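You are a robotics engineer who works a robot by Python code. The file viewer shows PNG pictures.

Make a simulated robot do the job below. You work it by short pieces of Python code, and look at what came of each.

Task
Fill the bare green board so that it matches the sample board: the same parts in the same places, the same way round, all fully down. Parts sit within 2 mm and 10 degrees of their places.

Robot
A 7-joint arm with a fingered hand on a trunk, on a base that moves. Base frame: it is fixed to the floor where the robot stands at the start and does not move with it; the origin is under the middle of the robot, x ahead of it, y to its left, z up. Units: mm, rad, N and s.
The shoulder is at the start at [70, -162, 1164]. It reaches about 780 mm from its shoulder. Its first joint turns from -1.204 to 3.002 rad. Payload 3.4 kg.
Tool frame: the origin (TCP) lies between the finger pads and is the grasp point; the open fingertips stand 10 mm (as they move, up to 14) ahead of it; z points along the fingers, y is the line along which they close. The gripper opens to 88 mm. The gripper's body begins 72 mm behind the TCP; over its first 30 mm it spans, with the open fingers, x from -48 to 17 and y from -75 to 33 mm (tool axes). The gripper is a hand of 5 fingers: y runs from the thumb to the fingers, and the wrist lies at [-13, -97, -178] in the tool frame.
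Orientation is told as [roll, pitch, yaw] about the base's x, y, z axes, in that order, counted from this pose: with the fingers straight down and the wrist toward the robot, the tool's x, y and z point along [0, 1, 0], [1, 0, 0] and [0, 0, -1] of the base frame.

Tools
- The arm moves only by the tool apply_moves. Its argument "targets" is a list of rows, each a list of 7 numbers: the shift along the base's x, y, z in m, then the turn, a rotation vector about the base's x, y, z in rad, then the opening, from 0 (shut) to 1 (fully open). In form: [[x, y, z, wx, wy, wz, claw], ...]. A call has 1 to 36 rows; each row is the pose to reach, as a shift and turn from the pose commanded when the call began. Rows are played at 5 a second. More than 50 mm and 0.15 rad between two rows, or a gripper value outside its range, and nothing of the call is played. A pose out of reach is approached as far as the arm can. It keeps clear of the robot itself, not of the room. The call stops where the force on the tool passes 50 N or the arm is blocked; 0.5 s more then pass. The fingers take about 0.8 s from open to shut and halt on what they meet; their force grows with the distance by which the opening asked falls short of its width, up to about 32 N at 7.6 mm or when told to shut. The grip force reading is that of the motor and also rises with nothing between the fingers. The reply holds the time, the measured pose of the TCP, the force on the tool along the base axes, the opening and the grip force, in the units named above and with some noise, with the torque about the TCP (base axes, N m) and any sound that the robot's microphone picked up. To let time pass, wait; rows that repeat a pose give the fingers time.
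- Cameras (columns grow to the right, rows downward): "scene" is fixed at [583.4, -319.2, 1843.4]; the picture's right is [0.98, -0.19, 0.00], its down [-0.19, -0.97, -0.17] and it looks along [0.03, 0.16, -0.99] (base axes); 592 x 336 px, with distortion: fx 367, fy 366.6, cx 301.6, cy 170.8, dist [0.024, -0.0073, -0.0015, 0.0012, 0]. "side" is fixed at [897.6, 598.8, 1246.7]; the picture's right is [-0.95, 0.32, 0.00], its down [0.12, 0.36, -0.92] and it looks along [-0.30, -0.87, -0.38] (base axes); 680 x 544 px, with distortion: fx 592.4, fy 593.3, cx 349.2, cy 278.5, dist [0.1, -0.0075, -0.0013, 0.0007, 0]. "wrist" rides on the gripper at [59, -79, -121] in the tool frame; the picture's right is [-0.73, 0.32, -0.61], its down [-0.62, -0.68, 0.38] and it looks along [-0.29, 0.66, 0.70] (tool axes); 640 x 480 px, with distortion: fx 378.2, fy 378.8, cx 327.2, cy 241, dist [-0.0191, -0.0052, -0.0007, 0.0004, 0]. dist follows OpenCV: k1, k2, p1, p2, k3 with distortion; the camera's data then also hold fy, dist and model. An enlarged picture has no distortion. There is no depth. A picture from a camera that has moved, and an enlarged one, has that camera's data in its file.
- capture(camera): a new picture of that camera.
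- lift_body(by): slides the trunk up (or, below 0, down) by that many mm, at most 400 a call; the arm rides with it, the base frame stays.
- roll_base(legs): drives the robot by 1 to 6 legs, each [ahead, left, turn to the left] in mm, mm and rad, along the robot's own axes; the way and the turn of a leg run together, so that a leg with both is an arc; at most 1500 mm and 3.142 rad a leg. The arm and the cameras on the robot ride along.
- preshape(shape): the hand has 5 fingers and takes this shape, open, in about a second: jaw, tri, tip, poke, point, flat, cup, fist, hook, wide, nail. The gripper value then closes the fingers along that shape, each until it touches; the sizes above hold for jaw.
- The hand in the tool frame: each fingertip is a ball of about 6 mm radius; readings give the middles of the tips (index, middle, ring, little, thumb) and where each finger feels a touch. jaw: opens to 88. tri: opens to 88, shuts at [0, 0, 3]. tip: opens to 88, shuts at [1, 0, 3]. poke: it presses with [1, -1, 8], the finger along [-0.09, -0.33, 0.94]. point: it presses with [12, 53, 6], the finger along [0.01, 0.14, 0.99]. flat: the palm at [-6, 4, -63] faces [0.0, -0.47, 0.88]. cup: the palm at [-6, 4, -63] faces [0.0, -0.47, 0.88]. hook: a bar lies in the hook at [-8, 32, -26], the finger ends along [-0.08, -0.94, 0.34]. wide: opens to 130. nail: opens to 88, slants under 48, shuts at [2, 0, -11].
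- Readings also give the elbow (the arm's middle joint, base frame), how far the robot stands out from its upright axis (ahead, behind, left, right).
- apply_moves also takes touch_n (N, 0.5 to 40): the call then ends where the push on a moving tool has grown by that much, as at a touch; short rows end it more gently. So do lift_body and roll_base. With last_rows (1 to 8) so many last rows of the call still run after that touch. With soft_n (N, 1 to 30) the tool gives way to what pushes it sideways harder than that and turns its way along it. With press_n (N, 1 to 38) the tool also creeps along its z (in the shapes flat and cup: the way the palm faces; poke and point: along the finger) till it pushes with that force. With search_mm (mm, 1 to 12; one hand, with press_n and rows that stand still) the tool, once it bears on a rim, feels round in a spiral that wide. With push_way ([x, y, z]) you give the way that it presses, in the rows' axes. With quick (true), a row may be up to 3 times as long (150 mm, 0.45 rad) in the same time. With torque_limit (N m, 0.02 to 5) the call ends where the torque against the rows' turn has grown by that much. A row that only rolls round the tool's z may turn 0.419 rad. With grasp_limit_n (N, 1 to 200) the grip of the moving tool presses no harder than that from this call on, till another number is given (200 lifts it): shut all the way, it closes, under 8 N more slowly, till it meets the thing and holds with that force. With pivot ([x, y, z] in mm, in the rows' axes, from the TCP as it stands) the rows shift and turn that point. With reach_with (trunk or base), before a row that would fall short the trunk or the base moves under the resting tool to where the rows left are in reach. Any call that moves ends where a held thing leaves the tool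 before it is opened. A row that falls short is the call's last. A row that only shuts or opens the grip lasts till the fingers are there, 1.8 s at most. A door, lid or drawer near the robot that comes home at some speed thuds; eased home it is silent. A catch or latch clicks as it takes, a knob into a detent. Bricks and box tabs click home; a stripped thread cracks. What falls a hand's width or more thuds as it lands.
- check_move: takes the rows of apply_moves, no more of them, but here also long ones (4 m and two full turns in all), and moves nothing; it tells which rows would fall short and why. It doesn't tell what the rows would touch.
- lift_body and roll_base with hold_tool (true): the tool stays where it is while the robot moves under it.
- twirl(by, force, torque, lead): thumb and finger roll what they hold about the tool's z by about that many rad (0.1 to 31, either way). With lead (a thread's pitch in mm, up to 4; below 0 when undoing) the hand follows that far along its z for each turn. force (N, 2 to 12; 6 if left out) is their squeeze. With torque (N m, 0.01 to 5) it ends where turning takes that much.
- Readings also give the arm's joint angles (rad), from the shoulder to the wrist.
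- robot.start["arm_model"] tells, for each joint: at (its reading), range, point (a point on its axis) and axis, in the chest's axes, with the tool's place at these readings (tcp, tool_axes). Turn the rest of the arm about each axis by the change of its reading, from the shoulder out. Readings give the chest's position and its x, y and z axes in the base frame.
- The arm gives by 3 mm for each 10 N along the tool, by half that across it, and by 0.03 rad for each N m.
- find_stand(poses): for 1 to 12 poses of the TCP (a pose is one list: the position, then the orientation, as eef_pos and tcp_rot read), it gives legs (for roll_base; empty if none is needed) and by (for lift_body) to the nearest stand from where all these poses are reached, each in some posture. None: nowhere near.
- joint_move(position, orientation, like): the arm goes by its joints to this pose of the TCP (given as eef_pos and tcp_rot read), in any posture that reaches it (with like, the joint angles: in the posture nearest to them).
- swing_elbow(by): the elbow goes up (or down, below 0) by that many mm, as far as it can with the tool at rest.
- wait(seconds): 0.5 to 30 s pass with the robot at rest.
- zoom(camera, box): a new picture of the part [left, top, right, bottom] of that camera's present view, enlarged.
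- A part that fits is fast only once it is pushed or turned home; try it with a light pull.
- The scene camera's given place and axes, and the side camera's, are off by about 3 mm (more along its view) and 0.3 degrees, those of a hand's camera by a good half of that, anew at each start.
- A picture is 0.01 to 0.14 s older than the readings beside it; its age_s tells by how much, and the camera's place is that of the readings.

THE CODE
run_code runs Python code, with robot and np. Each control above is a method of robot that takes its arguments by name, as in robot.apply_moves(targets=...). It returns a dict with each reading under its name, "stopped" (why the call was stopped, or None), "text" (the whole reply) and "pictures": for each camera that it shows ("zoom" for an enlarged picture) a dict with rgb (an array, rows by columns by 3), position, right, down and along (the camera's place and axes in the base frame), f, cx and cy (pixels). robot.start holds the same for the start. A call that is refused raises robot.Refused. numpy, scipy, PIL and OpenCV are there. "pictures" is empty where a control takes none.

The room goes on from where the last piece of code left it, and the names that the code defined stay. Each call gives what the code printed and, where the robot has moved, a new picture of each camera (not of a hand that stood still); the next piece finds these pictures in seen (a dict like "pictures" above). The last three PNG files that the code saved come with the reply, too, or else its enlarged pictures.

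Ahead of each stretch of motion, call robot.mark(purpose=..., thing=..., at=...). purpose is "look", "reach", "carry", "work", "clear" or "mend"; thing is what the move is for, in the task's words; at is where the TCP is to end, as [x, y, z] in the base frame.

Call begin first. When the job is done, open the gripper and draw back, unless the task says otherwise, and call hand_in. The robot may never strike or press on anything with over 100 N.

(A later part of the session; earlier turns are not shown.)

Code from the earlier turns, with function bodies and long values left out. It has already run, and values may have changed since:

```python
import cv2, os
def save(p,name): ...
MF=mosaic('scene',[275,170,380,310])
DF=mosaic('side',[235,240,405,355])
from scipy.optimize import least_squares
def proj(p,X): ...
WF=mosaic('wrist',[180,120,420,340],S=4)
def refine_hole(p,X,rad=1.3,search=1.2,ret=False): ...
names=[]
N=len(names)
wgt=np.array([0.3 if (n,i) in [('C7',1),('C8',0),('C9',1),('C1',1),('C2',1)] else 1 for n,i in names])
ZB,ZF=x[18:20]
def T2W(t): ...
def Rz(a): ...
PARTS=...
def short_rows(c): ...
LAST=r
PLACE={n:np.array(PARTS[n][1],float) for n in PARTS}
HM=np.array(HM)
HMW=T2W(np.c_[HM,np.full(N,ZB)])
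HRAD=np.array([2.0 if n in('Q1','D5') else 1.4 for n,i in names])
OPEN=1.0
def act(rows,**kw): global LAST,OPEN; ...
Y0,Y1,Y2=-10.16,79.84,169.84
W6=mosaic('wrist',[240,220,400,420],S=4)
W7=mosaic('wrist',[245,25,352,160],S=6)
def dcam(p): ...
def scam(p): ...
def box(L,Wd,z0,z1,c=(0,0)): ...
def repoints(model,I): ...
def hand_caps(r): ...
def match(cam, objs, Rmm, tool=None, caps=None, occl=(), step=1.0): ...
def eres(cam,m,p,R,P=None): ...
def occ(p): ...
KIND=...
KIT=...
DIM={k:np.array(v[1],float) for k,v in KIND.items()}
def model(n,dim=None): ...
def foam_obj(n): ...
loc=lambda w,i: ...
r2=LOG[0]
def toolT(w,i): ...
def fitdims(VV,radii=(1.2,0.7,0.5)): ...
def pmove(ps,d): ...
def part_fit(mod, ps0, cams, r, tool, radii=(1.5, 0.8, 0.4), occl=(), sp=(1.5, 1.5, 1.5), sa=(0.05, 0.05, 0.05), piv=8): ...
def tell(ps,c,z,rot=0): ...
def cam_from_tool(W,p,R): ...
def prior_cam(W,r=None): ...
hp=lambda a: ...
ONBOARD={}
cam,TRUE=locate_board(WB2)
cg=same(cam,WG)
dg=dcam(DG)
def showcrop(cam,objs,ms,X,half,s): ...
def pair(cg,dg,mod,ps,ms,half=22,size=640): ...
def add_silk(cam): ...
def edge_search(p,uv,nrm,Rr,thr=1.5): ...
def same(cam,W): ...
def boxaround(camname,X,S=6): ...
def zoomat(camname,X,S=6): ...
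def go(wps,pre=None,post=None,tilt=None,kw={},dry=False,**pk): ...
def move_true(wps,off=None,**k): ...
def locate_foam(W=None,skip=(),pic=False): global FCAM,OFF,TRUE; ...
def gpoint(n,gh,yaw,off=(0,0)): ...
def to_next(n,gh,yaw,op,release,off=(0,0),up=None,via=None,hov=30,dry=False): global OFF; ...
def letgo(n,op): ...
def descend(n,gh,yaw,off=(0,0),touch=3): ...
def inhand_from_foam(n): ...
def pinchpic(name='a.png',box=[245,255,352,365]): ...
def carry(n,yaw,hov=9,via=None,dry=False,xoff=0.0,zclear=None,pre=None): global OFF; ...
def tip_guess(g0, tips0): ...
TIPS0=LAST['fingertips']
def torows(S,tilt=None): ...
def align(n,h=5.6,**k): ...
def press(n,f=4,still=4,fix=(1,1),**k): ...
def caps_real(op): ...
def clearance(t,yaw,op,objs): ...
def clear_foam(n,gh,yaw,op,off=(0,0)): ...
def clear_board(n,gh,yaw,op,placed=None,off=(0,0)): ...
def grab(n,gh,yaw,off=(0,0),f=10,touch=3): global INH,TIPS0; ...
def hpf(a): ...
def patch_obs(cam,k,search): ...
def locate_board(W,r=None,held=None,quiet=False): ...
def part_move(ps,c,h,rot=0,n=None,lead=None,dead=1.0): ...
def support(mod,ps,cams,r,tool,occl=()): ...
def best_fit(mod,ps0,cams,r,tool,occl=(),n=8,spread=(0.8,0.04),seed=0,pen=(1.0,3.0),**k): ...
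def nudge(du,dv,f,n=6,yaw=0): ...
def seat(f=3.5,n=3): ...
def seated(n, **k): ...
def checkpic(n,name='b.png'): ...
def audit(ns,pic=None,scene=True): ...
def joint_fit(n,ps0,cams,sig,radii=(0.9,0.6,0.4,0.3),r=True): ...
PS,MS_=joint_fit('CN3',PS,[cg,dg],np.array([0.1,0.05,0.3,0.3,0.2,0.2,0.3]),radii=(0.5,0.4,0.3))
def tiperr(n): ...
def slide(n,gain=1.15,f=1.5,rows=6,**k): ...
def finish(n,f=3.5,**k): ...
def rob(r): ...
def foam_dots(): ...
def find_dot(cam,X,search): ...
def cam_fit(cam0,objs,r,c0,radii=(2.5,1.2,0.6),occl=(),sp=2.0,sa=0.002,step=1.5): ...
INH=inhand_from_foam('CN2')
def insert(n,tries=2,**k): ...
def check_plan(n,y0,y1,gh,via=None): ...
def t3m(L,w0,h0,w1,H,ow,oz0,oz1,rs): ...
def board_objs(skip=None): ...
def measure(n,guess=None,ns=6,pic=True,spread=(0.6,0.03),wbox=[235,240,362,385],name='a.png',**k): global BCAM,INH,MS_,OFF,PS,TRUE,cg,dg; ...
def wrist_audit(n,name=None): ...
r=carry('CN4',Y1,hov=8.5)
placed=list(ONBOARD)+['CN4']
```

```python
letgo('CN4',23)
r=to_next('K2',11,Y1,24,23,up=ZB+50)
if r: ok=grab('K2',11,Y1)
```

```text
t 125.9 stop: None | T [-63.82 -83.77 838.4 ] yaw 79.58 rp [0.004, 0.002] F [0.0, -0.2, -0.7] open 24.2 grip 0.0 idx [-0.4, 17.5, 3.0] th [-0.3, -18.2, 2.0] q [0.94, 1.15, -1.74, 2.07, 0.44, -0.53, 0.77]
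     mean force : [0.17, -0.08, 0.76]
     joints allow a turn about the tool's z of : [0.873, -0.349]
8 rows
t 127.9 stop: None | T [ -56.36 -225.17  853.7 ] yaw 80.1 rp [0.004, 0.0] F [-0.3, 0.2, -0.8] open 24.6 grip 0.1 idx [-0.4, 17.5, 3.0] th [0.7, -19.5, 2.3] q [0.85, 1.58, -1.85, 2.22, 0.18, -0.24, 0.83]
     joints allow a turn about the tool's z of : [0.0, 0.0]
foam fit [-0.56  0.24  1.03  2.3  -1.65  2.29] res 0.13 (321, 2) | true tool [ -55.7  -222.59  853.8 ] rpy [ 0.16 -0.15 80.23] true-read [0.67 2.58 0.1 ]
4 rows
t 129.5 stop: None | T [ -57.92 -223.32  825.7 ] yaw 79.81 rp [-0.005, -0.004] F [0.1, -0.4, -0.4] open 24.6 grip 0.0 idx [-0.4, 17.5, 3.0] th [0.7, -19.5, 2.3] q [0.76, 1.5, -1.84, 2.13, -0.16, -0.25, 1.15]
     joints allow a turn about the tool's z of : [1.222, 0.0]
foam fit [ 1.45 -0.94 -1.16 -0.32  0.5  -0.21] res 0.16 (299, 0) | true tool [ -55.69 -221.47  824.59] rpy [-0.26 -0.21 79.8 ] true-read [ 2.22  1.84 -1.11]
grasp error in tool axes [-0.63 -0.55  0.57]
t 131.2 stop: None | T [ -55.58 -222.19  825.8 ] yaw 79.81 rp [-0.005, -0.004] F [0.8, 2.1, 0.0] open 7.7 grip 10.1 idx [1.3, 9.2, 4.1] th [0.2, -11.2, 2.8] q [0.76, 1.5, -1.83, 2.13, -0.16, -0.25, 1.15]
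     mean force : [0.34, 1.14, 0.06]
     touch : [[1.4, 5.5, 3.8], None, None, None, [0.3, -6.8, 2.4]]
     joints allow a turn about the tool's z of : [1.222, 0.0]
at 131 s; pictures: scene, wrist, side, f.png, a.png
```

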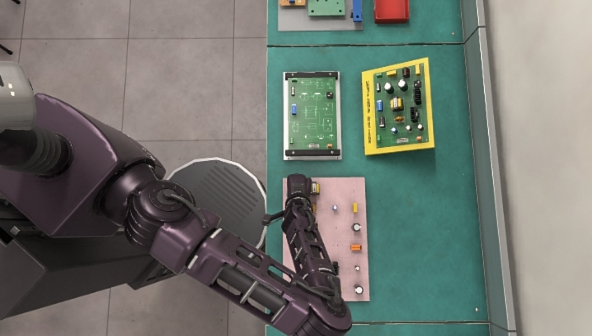

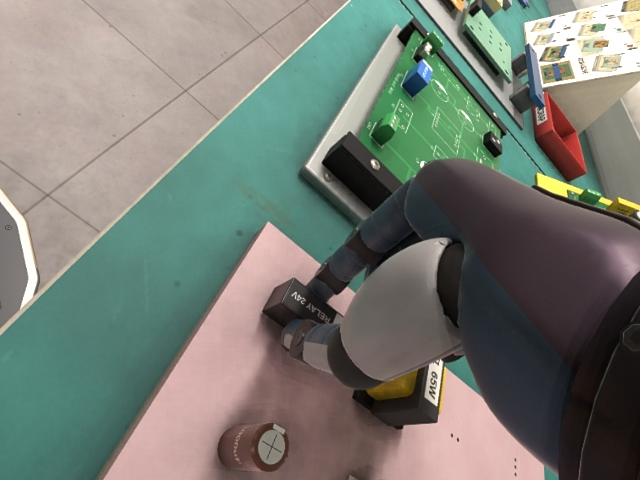

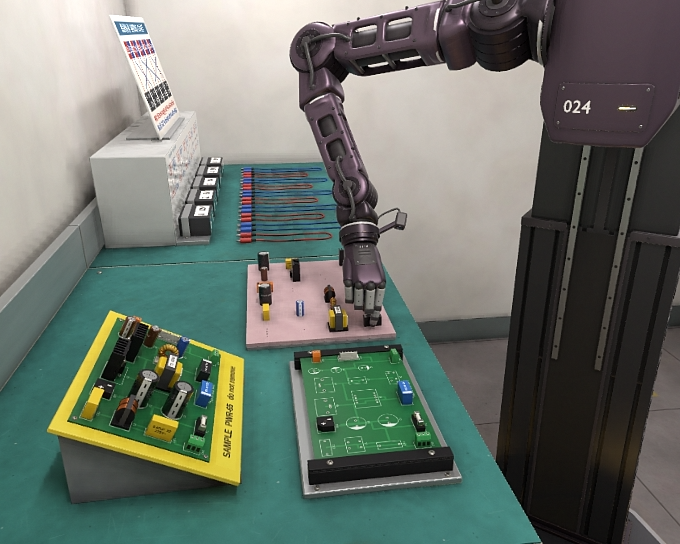

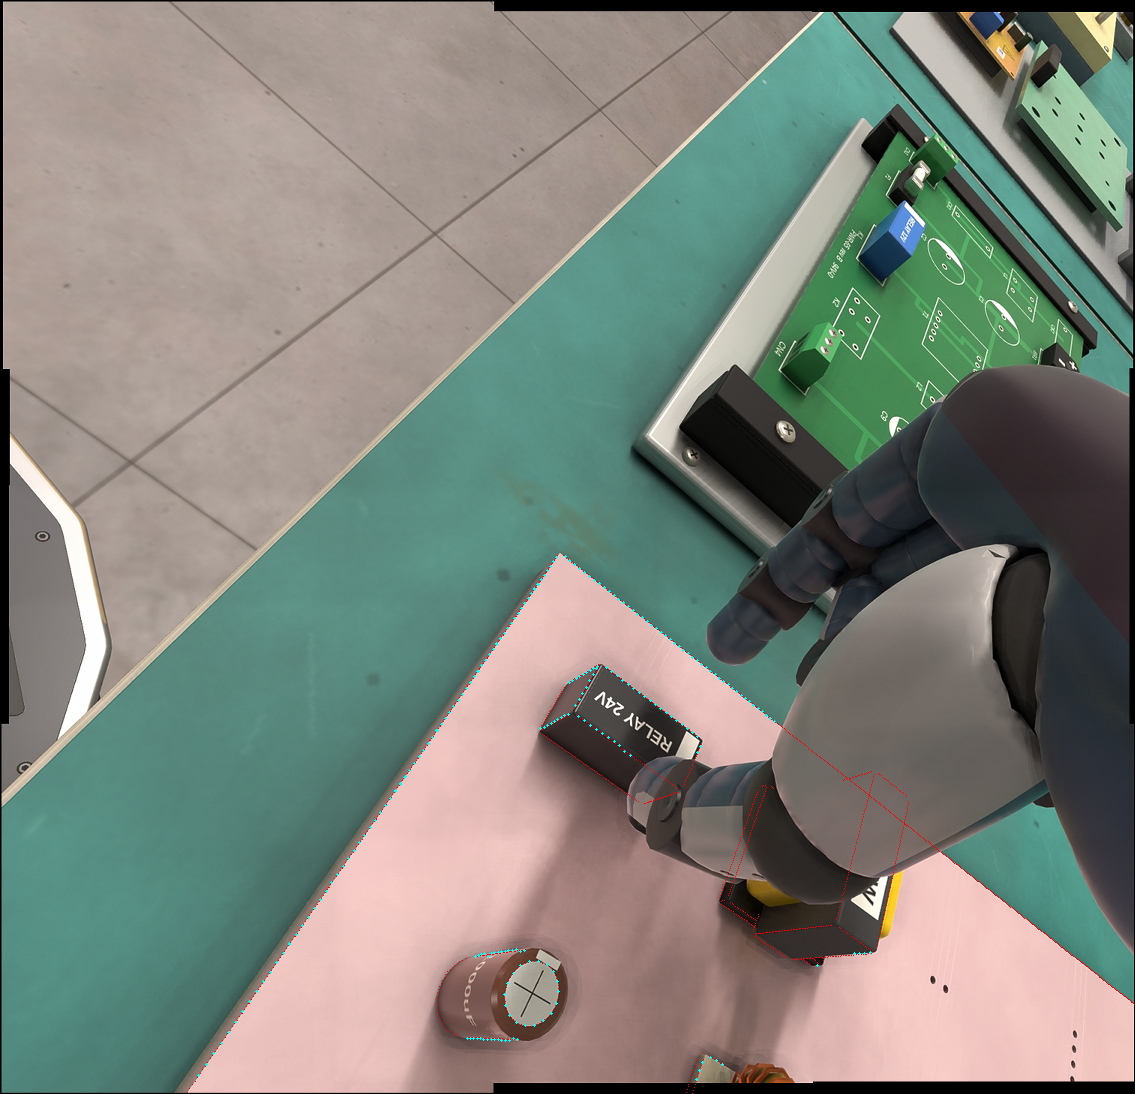

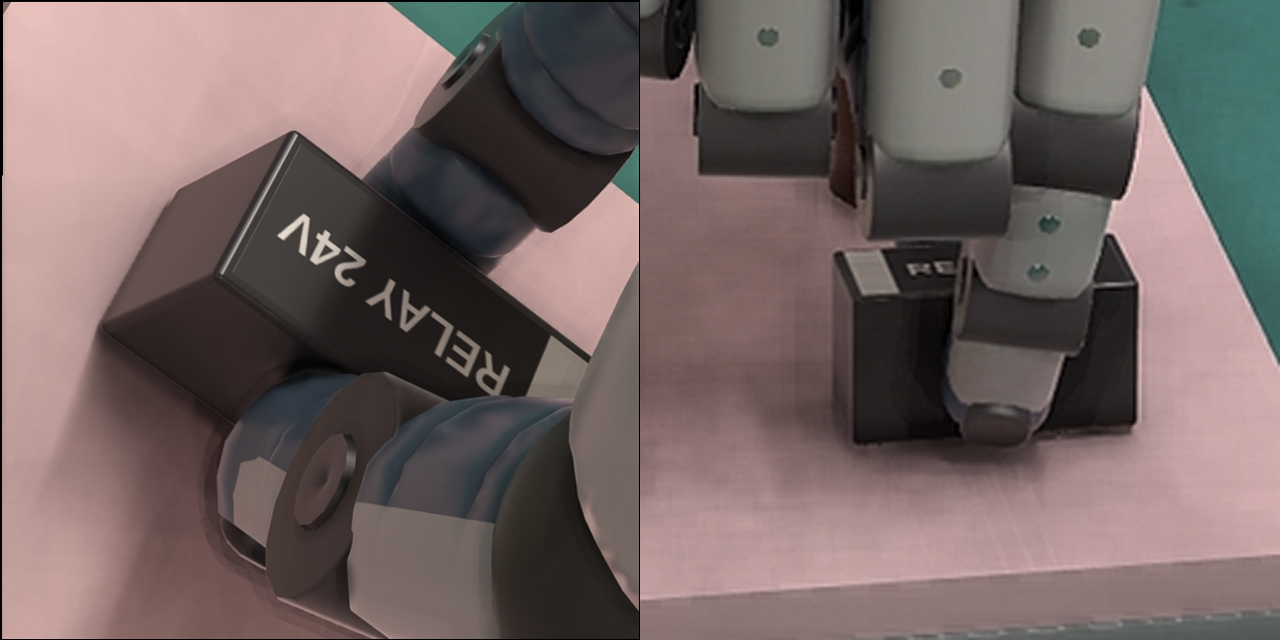

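```python
r=carry('K2',Y0,hov=8.5)
if r: ps=measure('K2',tip_guess(INH,TIPS0),ns=8)
```

```text
17 rows
t 135.2 stop: None | T [-50.28 -44.26 847.1 ] yaw -10.2 rp [0.001, 0.006] F [0.0, 0.8, -0.9] open 7.6 grip 10.1 idx [2.6, 8.7, 3.9] th [3.0, -12.4, 2.0] q [1.51, 0.41, -2.44, 1.97, 0.78, -1.4, 2.8]
     touch : [[2.8, 5.3, 4.7], None, None, None, [2.6, -8.5, 1.7]]
     joints allow a turn about the tool's z of : [0.349, -6.283]
board fit 23 + 57 res 0.04 | true tool [-48.12 -42.01 846.51] rpy [  0.05   0.36 -10.15] true-read [ 2.16  2.25 -0.59]
  fit 220 off [-0.72  2.93  8.85] deg [ 2.3  2.5 -1.7] res 0.59
  fit 198 off [-0.77  3.07  9.22] deg [ 3.5  3.3 -1.6] res 0.72
  in hand [ 3.54 -2.82 13.06] sd [0.024 0.021 0.039 0.002 0.003 0.002]
at 135 s; pictures: scene, wrist, side, a.png
```

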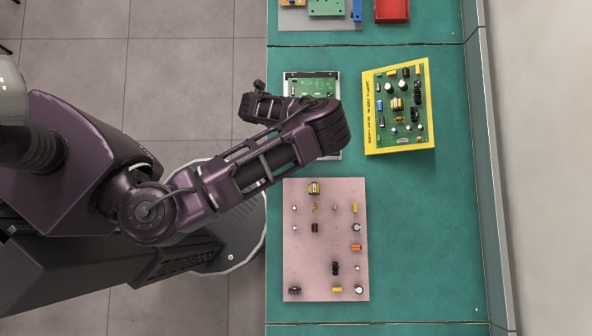

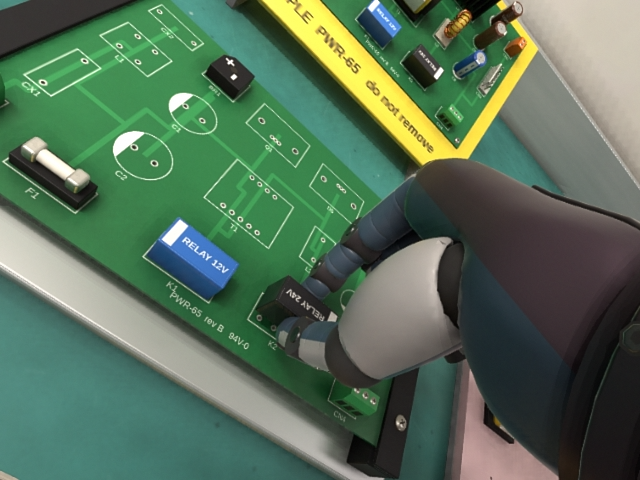

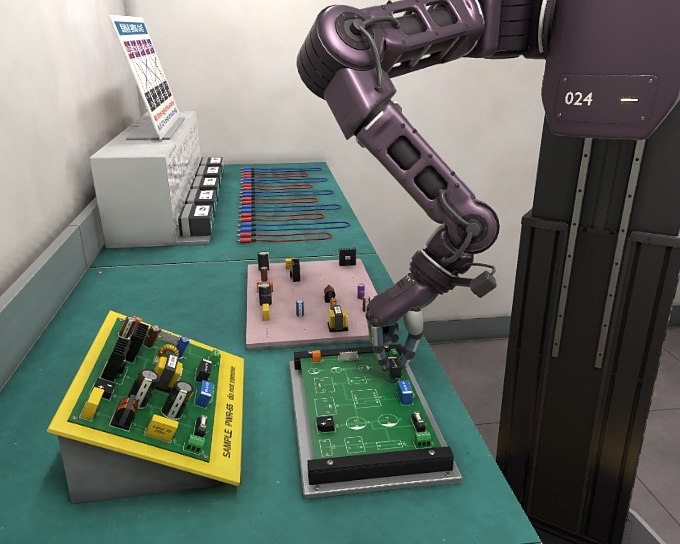

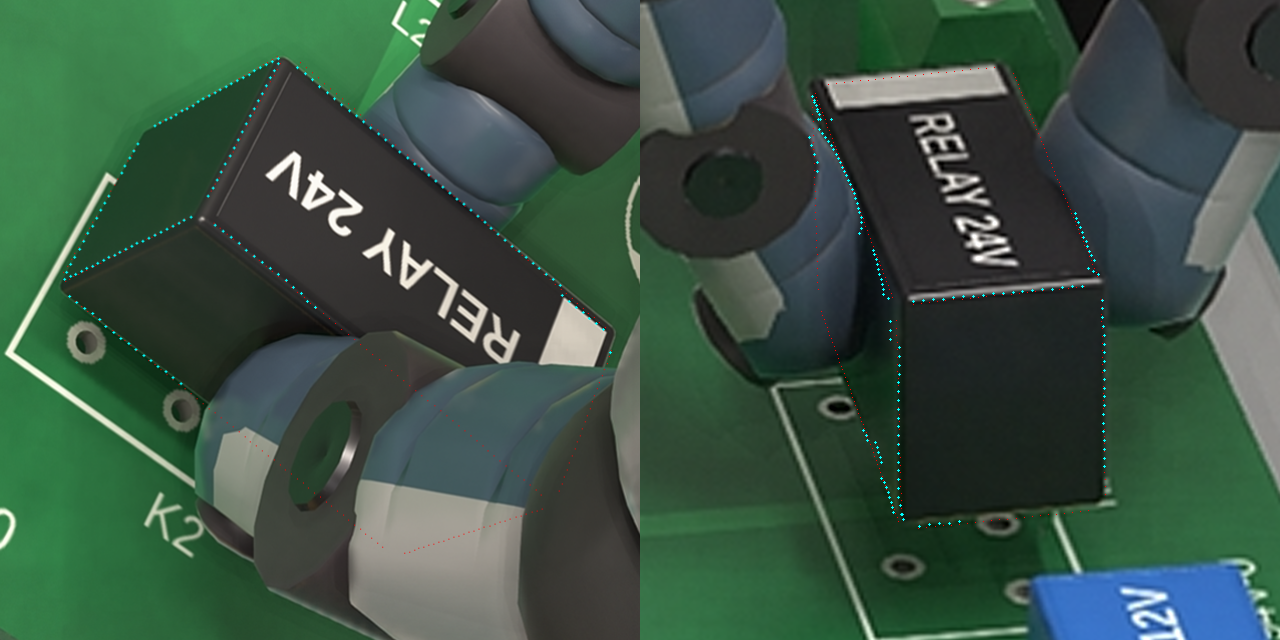

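```python
KIND['relay']=(lambda L,W,H,bw,b0,b1,bz:[box(W,L,0.15,H),box(bw,b1-b0,bz,bz+0.02,(0,(b0+b1)/2))],[28.78,12.75,15.65,11.2,10.2,13.6,16.05]); DIM['relay']=np.array(KIND['relay'][1]); KIT['K2']=('relay',(0,0),-90); KIT['RO']=('relay',(3,3),-90)
L_=[(loc(W6,2),'K1',toolT(W6,2),hand_caps(r2)),(loc(WF,0),'K2',None,None),(dcam(DF),'K1',None,None),(dcam(DF),'K2',None,None),(scam(MF),'K1',None,None),(scam(MF),'K2',None,None),(loc(W7,2),'K2',None,None)]
for Rm in(0.8,0.5,0.3):
    ms=[match(c_,[foam_obj(n)],Rm,t_,cp,step=0.4)[0] for c_,n,t_,cp in L_]
    f=lambda d: np.concatenate([rob(eres(c_,m,*foam_obj(n)[1],repoints(model(n,d),m['I']))*min(m['sc'],8)/0.6) for (c_,n,_,_),m in zip(L_,ms)]+[(d-KIND['relay'][1])/np.r_[[0.05]*3,[0.6]*3,0.1]])
    DIM['relay']=least_squares(f,DIM['relay']).x
print(DIM['relay'])
KIND['fuse']=(KIND['fuse'][0],[25.84,9.89,5.9]); DIM['fuse']=np.array([25.84,9.89,5.9])
ps=measure('K2',ns=12,pen=(1.5,4))
```

```text
[28.776 12.746 15.627 11.075  9.639 13.509 15.963]
board fit 23 + 57 res 0.04 | true tool [-48.13 -42.01 846.52] rpy [  0.05   0.36 -10.15] true-read [ 2.16  2.25 -0.58]
  fit 262 off [-0.76  2.96  8.91] deg [ 2.1  2.7 -1.4] res 0.57
  fit 262 off [-0.77  2.95  8.92] deg [ 2.1  2.8 -1.3] res 0.58
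  in hand [ 3.56 -2.86 13.01] sd [0.022 0.02  0.034 0.002 0.003 0.002]
at 135 s; pictures: a.png
```

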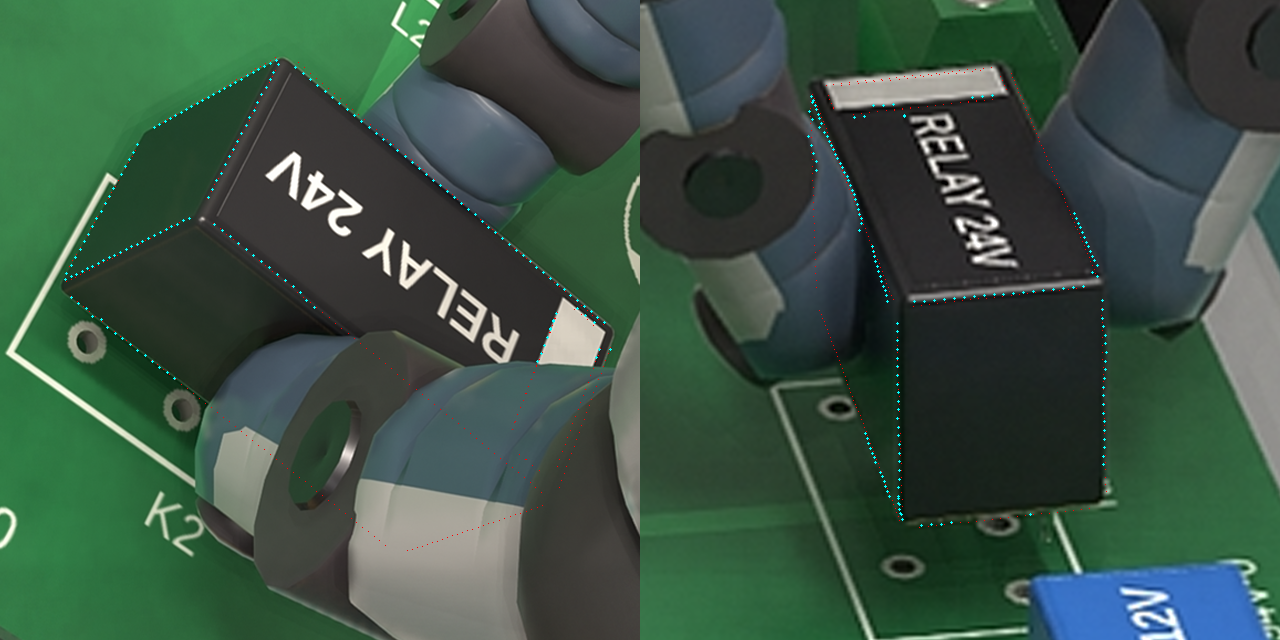

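```python
def side_check(d,held=None):
    h,w=d['rgb'].shape[:2]; uv=proj(d,HMW); ok=(uv[:,0]>20)&(uv[:,0]<w-20)&(uv[:,1]>20)&(uv[:,1]<h-20)&(wgt==1); out=[]
    for k in np.where(ok)[0]:
        if names[k][0] in ONBOARD: continue
        a,s,Y=refine_hole(d,HMW[k],HRAD[k],1.0)
        if s>0.85: out.append(a-uv[k])
    return np.array(out)
o=side_check(dg); print(len(o),o.mean(0),o.std(0))
for wts in([cg],[dg]):
    ps,ms,sd,e=part_fit(model('K2'),PS,wts,LAST,TRUE,radii=(0.6,0.4,0.3),sp=(0.5,0.5,0.5),sa=(0.02,0.02,0.02)); print(tell(ps,PLACE['K2'],ZB,-90),e)
z=cv2.resize(dg['rgb'][150:400,230:460],None,fx=4,fy=4,interpolation=cv2.INTER_CUBIC); z=(255*(z/255.)**0.6).astype(np.uint8)
for k in range(N):
    if names[k][0]=='K2':
        loc_=Rz(np.radians(90))@np.r_[HM[k]-PLACE['K2'],0]; a=(proj(dg,PS[0]+PS[1]@(loc_+[0,0,-4.2]))-[230,150]+0.5)*4; cv2.drawMarker(z,tuple(a.astype(int).tolist()),(255,0,0),cv2.MARKER_CROSS,8,1)
save(z,'a.png')
```

```text
13 [ 0.153 -0.149] [0.028 0.047]
(array([-0.644,  2.846,  8.659]), array([ 1.985,  2.929, -1.315])) 0.34090555309240267
(array([-0.532,  3.166,  9.309]), array([ 1.786,  2.344, -1.127])) 0.4095250298866303
at 135 s; pictures: a.png
```

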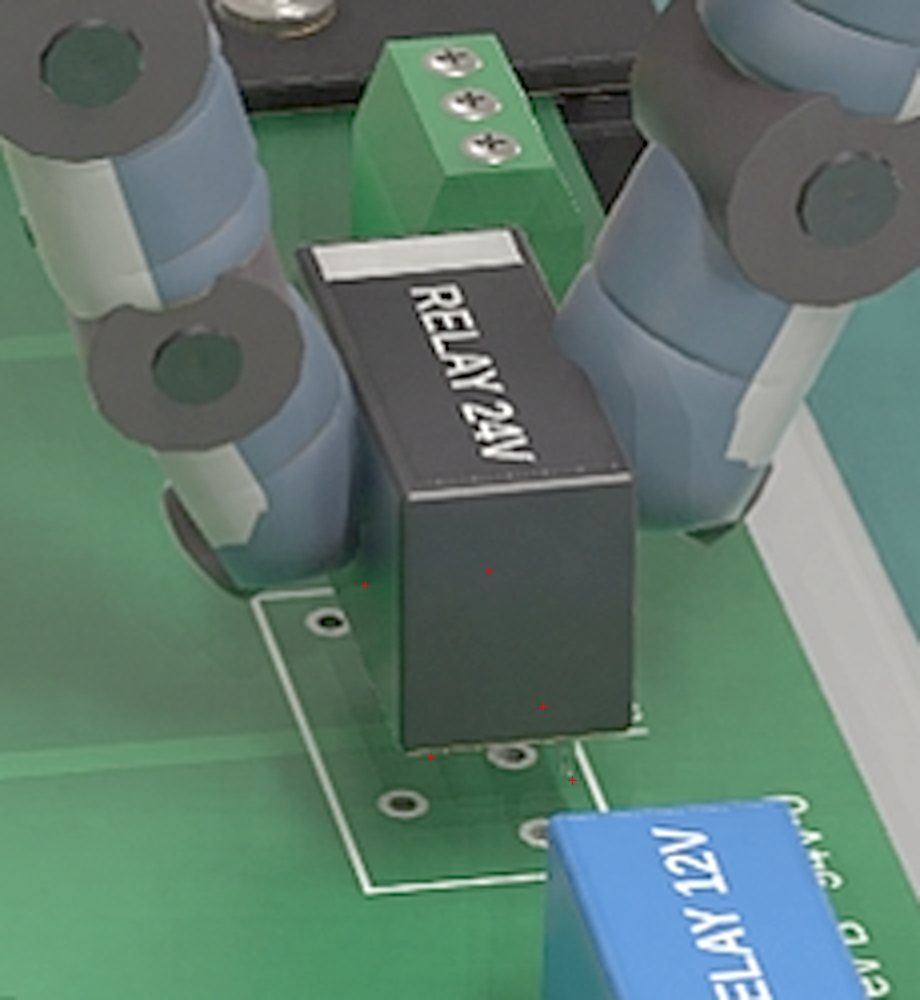

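```python
def can_insert(n):
    c=robot.check_move(targets=part_move(PS,PLACE[n],-2,PARTS[n][2],n=4))
    if short_rows(c): print(c['text'][:300]); return False
    return True
if can_insert('K2'): ok=insert('K2')
```

```text
t 136.0 stop: None | T [-50.05 -45.54 844.2 ] yaw -8.94 rp [-0.032, -0.038] F [0.6, 0.3, -0.9] open 7.6 grip 9.5 idx [2.6, 8.7, 3.9] th [3.0, -12.4, 2.0] q [1.52, 0.35, -2.49, 1.95, 0.8, -1.41, 2.83]
     touch : [[3.6, 5.1, 4.1], None, None, None, [3.0, -7.1, 1.4]]
     joints allow a turn about the tool's z of : [0.349, -1.92]
board fit 24 + 55 res 0.04 | true tool [-48.09 -44.33 842.89] rpy [-1.97 -2.22 -8.93] true-read [ 1.96  1.21 -1.31]
  fit 300 off [0.   0.05 4.77] deg [-0.  -0.3 -0.1] res 0.54
  fit 296 off [0.19 0.04 4.8 ] deg [-0.  -1.7  0.4] res 0.54
  in hand [ 3.49 -2.66 13.29] sd [0.019 0.021 0.026 0.002 0.003 0.002]
t 137.7 stop: None | T [-49.95 -45.53 841.  ] yaw -8.94 rp [-0.032, -0.038] F [-0.1, 0.3, -0.3] open 7.5 grip 10.2 idx [2.6, 8.7, 3.9] th [2.6, -12.5, 2.3] q [1.51, 0.35, -2.49, 1.94, 0.8, -1.4, 2.83]
     mean force : [0.01, -0.04, -0.1]
     touch : [[3.7, 5.3, 4.1], None, None, None, [2.2, -8.2, 2.5]]
     joints allow a turn about the tool's z of : [0.349, -1.92]
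board fit 22 + 53 res 0.04 | true tool [-48.31 -44.09 840.01] rpy [-1.97 -2.2  -8.91] true-read [ 1.64  1.44 -0.99]
  fit 299 off [-0.36  0.12  1.79] deg [ 0.1 -0.7  0.4] res 0.5
  fit 299 off [-0.33  0.11  1.79] deg [ 0.1 -0.9  0.5] res 0.5
  in hand [ 3.32 -2.81 13.39] sd [0.019 0.022 0.026 0.002 0.003 0.002]
t 138.5 stop: None | T [-50.3  -45.28 837.9 ] yaw -8.94 rp [-0.032, -0.04] F [0.1, -0.1, 3.1] open 7.5 grip 10.2 idx [2.6, 8.7, 3.9] th [2.6, -12.5, 2.3] q [1.51, 0.35, -2.49, 1.94, 0.8, -1.4, 2.83]
     mean force : [0.01, 0.09, 0.76]
     touch : [[2.9, 4.4, 3.8], None, None, None, [1.4, -8.0, 1.8]]
     joints allow a turn about the tool's z of : [0.349, -1.92]
board fit 22 + 53 res 0.04 | true tool [-48.1  -44.01 837.87] rpy [-1.94 -2.24 -8.91] true-read [ 2.2   1.27 -0.03]
  fit 270 off [-0.06  0.08  0.07] deg [-0.1 -0.6  1. ] res 0.44
  fit 268 off [-0.05  0.09  0.09] deg [-0.1 -0.8  1. ] res 0.43
  in hand [ 3.18 -2.72 12.98] sd [0.022 0.022 0.027 0.002 0.003 0.002]
at 139 s; pictures: scene, wrist, side, a.png
```

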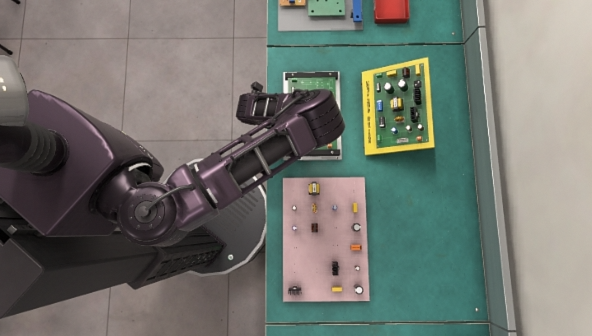

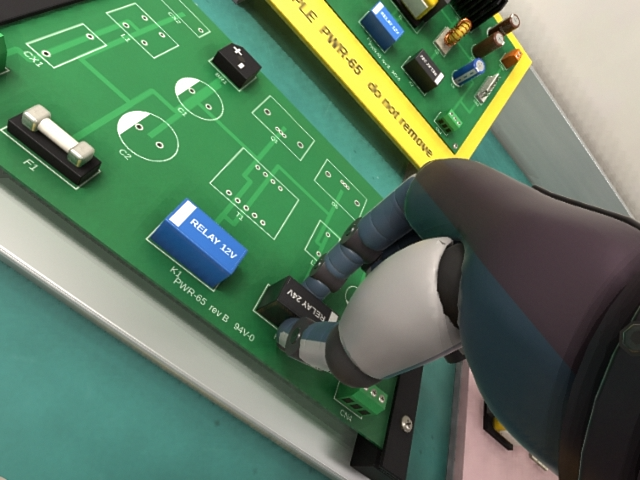

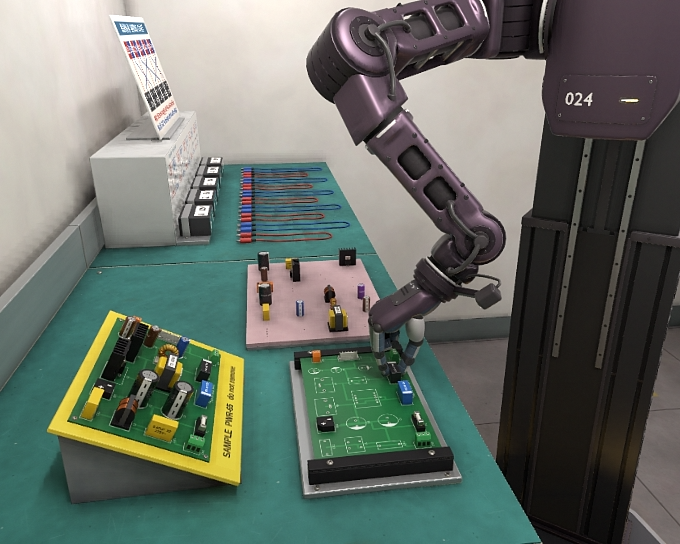

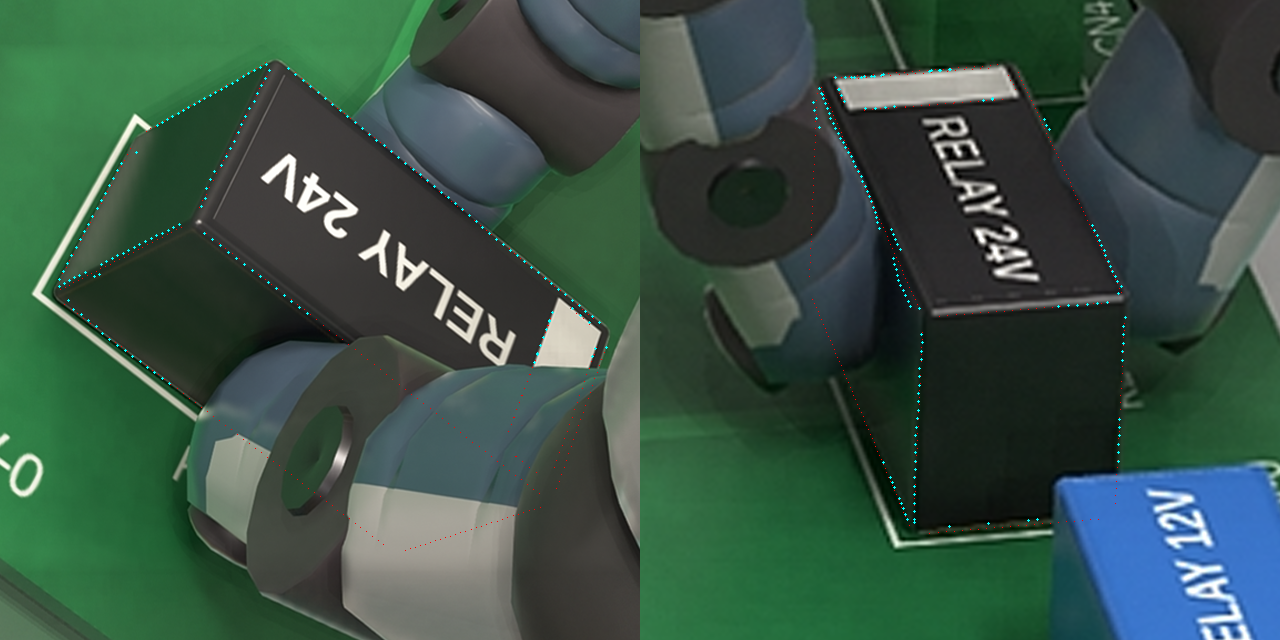

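```python
def insert(n,tries=2,**k):
    align(n,h=5.1,pen=(0.6,2),**k)
    for i in range(tries):
        e,h,yw=tiperr(n)
        if h<3.5: break
        if np.linalg.norm(e)>2.0: print('too far',e); return False
        if i==0 and np.linalg.norm(e)<0.35:
            seat(3.5,5); measure(n,pen=(0.8,2.5),**k)
            if tiperr(n)[1]<0.6: return True
        else: slide(n,pen=(0.8,2.5),gain=1.1 if i==0 else 1.5,**k)
    return finish(n,pen=(0.8,2.5),**k)
print(LAST['chest position'],check_plan('CX2',Y0,Y0,13)[:80])
letgo('K2',21)
r=to_next('CX2',13,Y0,21,21)
if r: ok=grab('CX2',13,Y0)
```

```text
[205.7, -173.3, 1255.3] every row is in reach
fingertips at the last pose, as now be
t 139.9 stop: None | T [-50.05 -44.43 837.2 ] yaw -8.94 rp [-0.032, -0.038] F [0.6, -0.2, -0.1] open 23.0 grip 0.1 idx [0.9, 17.3, 2.9] th [-0.3, -16.8, 2.1] q [1.5, 0.35, -2.49, 1.93, 0.79, -1.4, 2.83]
     mean force : [0.13, 0.01, 0.99]
     joints allow a turn about the tool's z of : [0.349, -1.92]
11 rows
t 143.1 stop: None | T [ 109.83 -279.51  856.8 ] yaw -10.03 rp [-0.007, -0.008] F [0.6, -0.4, 0.5] open 22.9 grip 0.0 idx [0.9, 17.3, 2.9] th [-0.3, -16.8, 2.1] q [1.56, 1.45, -2.47, 2.02, 0.27, -1.03, 2.16]
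     joints allow a turn about the tool's z of : [1.396, -0.873]
foam fit [ 0.84 -0.39  0.67  0.11  1.64  0.65] res 0.41 (296, 9) | true tool [ 111.86 -277.72  856.14] rpy [-0.41 -0.36 -9.99] true-read [ 2.03  1.79 -0.66]
5 rows
t 144.8 stop: None | T [ 111.51 -276.97  830.3 ] yaw -10.08 rp [0.003, 0.004] F [0.6, -0.3, -0.1] open 22.9 grip 0.2 idx [0.9, 17.3, 2.9] th [-0.3, -16.8, 2.1] q [1.37, 1.39, -2.35, 1.94, 0.24, -0.98, 2.24]
     joints allow a turn about the tool's z of : [1.571, -1.047]
foam fit [-0.2   0.01 -0.21 -0.37  0.34 -0.16] res 0.54 (244, 9) | true tool [ 113.3  -275.27  829.44] rpy [  0.15   0.24 -10.09] true-read [ 1.79  1.7  -0.86]
grasp error in tool axes [ 0.06  1.22 -2.28]
NOT CLOSED
at 145 s; pictures: scene, wrist, side, f.png, a.png
```

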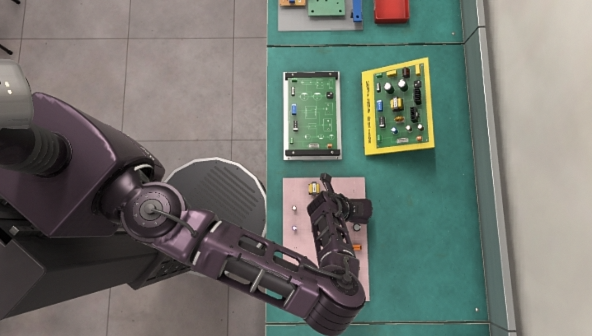

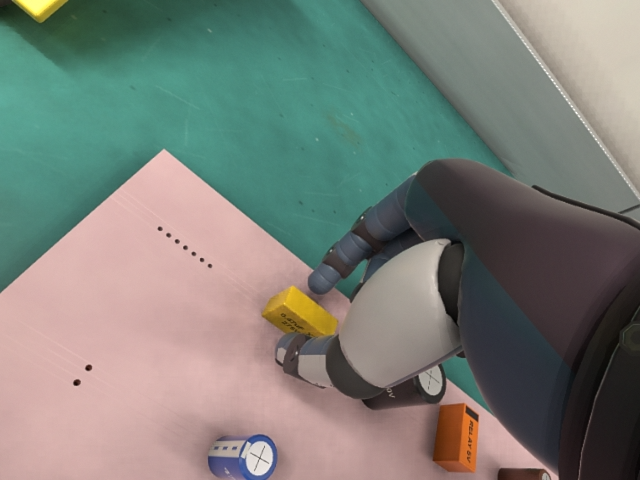

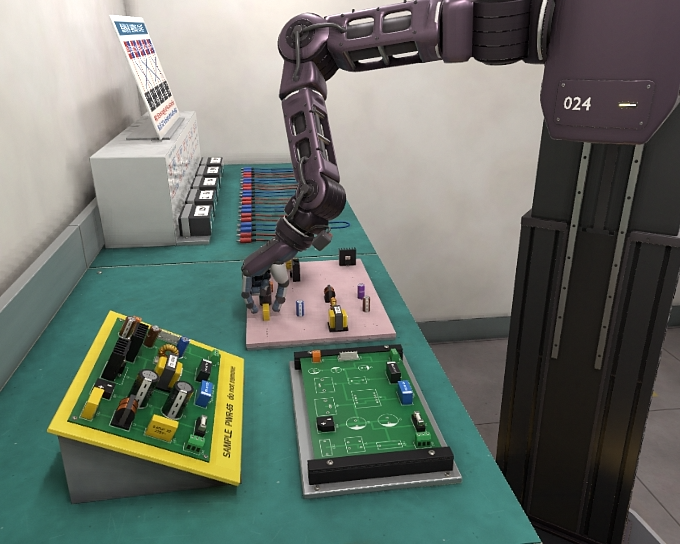

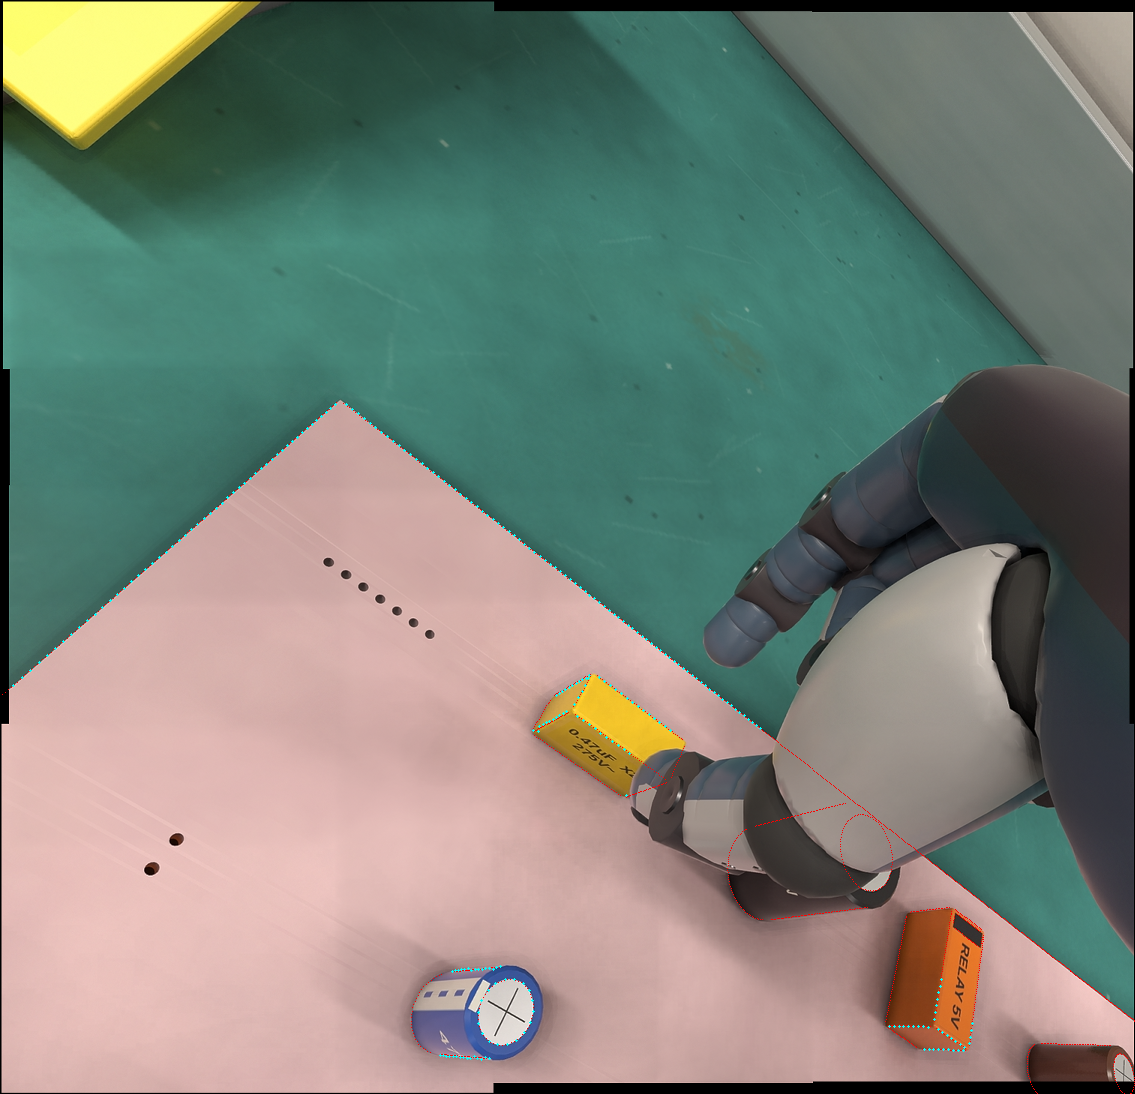

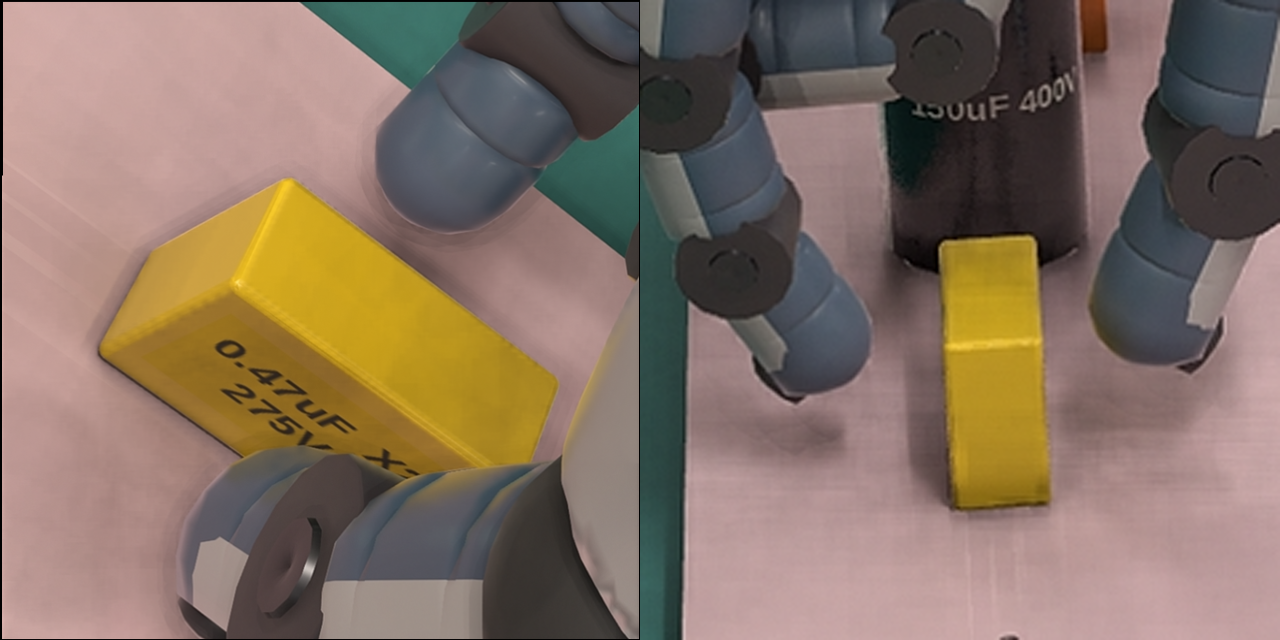

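```python
def close_at(n,gh,yaw,off=(0,0),f=10):
    global INH,TIPS0
    d=(T2W(gpoint(n,gh,yaw,off))-TRUE[0])/1000
    act([[*(d*0.7).tolist(),0,0,0,OPEN],[*d.tolist(),0,0,0,OPEN*0.85],[*d.tolist(),0,0,0,0],[*d.tolist(),0,0,0,0]],grasp_limit_n=f)
    locate_foam(skip=(n,)); INH=inhand_from_foam(n); TIPS0=LAST['fingertips']; pinchpic('b.png')
def held_ok(w):
    t=LAST.get('touch'); return bool(t) and t[0] is not None and t[4] is not None and abs((t[0][1]-t[4][1])-w)<4.5
close_at('CX2',13,Y0)
if held_ok(10):
    r=carry('CX2',Y0,hov=8.5)
    if r: ps=measure('CX2',tip_guess(INH,TIPS0),ns=10)
```

```text
t 147.0 stop: None | T [ 109.61 -275.48  827.7 ] yaw -10.08 rp [0.005, 0.002] F [1.4, -0.5, 0.8] open 6.0 grip 9.7 idx [0.8, 6.8, 2.9] th [-0.4, -10.1, 1.8] q [1.3, 1.4, -2.27, 1.94, 0.23, -0.99, 2.24]
     mean force : [0.99, -0.31, 0.14]
     touch : [[1.3, 4.4, 3.3], None, None, None, [0.3, -6.4, 2.5]]
     joints allow a turn about the tool's z of : [1.571, -1.047]
foam fit [ 0.83 -1.37 -0.3  -0.49  0.65 -0.19] res 0.45 (184, 9) | true tool [ 112.39 -275.08  826.53] rpy [  0.25   0.15 -10.1 ] true-read [ 2.78  0.41 -1.17]
14 rows
t 151.0 stop: None | T [ 54.26  84.4  848.6 ] yaw -10.08 rp [0.003, 0.004] F [0.2, 0.6, 0.5] open 6.8 grip 9.7 idx [0.8, 6.8, 2.9] th [1.0, -10.5, 1.9] q [1.36, 0.36, -2.07, 1.24, 0.89, -1.23, 2.14]
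     touch : [[1.8, 4.2, 2.8], None, None, None, [1.1, -5.5, 2.2]]
     joints allow a turn about the tool's z of : [0.698, -1.396]
board fit 7 + 18 res 0.05 | true tool [ 55.49  85.85 847.38] rpy [  0.09   0.2  -10.01] true-read [ 1.23  1.46 -1.22]
  fit 219 off [ 0.3  -0.7   8.14] deg [-0.3 -1.4  0.9] res 0.41
  fit 211 off [ 0.09 -0.6   8.34] deg [-1. -1. -0.] res 0.54
  in hand [ 0.03 -1.44 14.62] sd [0.025 0.024 0.033 0.002 0.002 0.002]
at 151 s; pictures: scene, wrist, side, b.png, a.png
```

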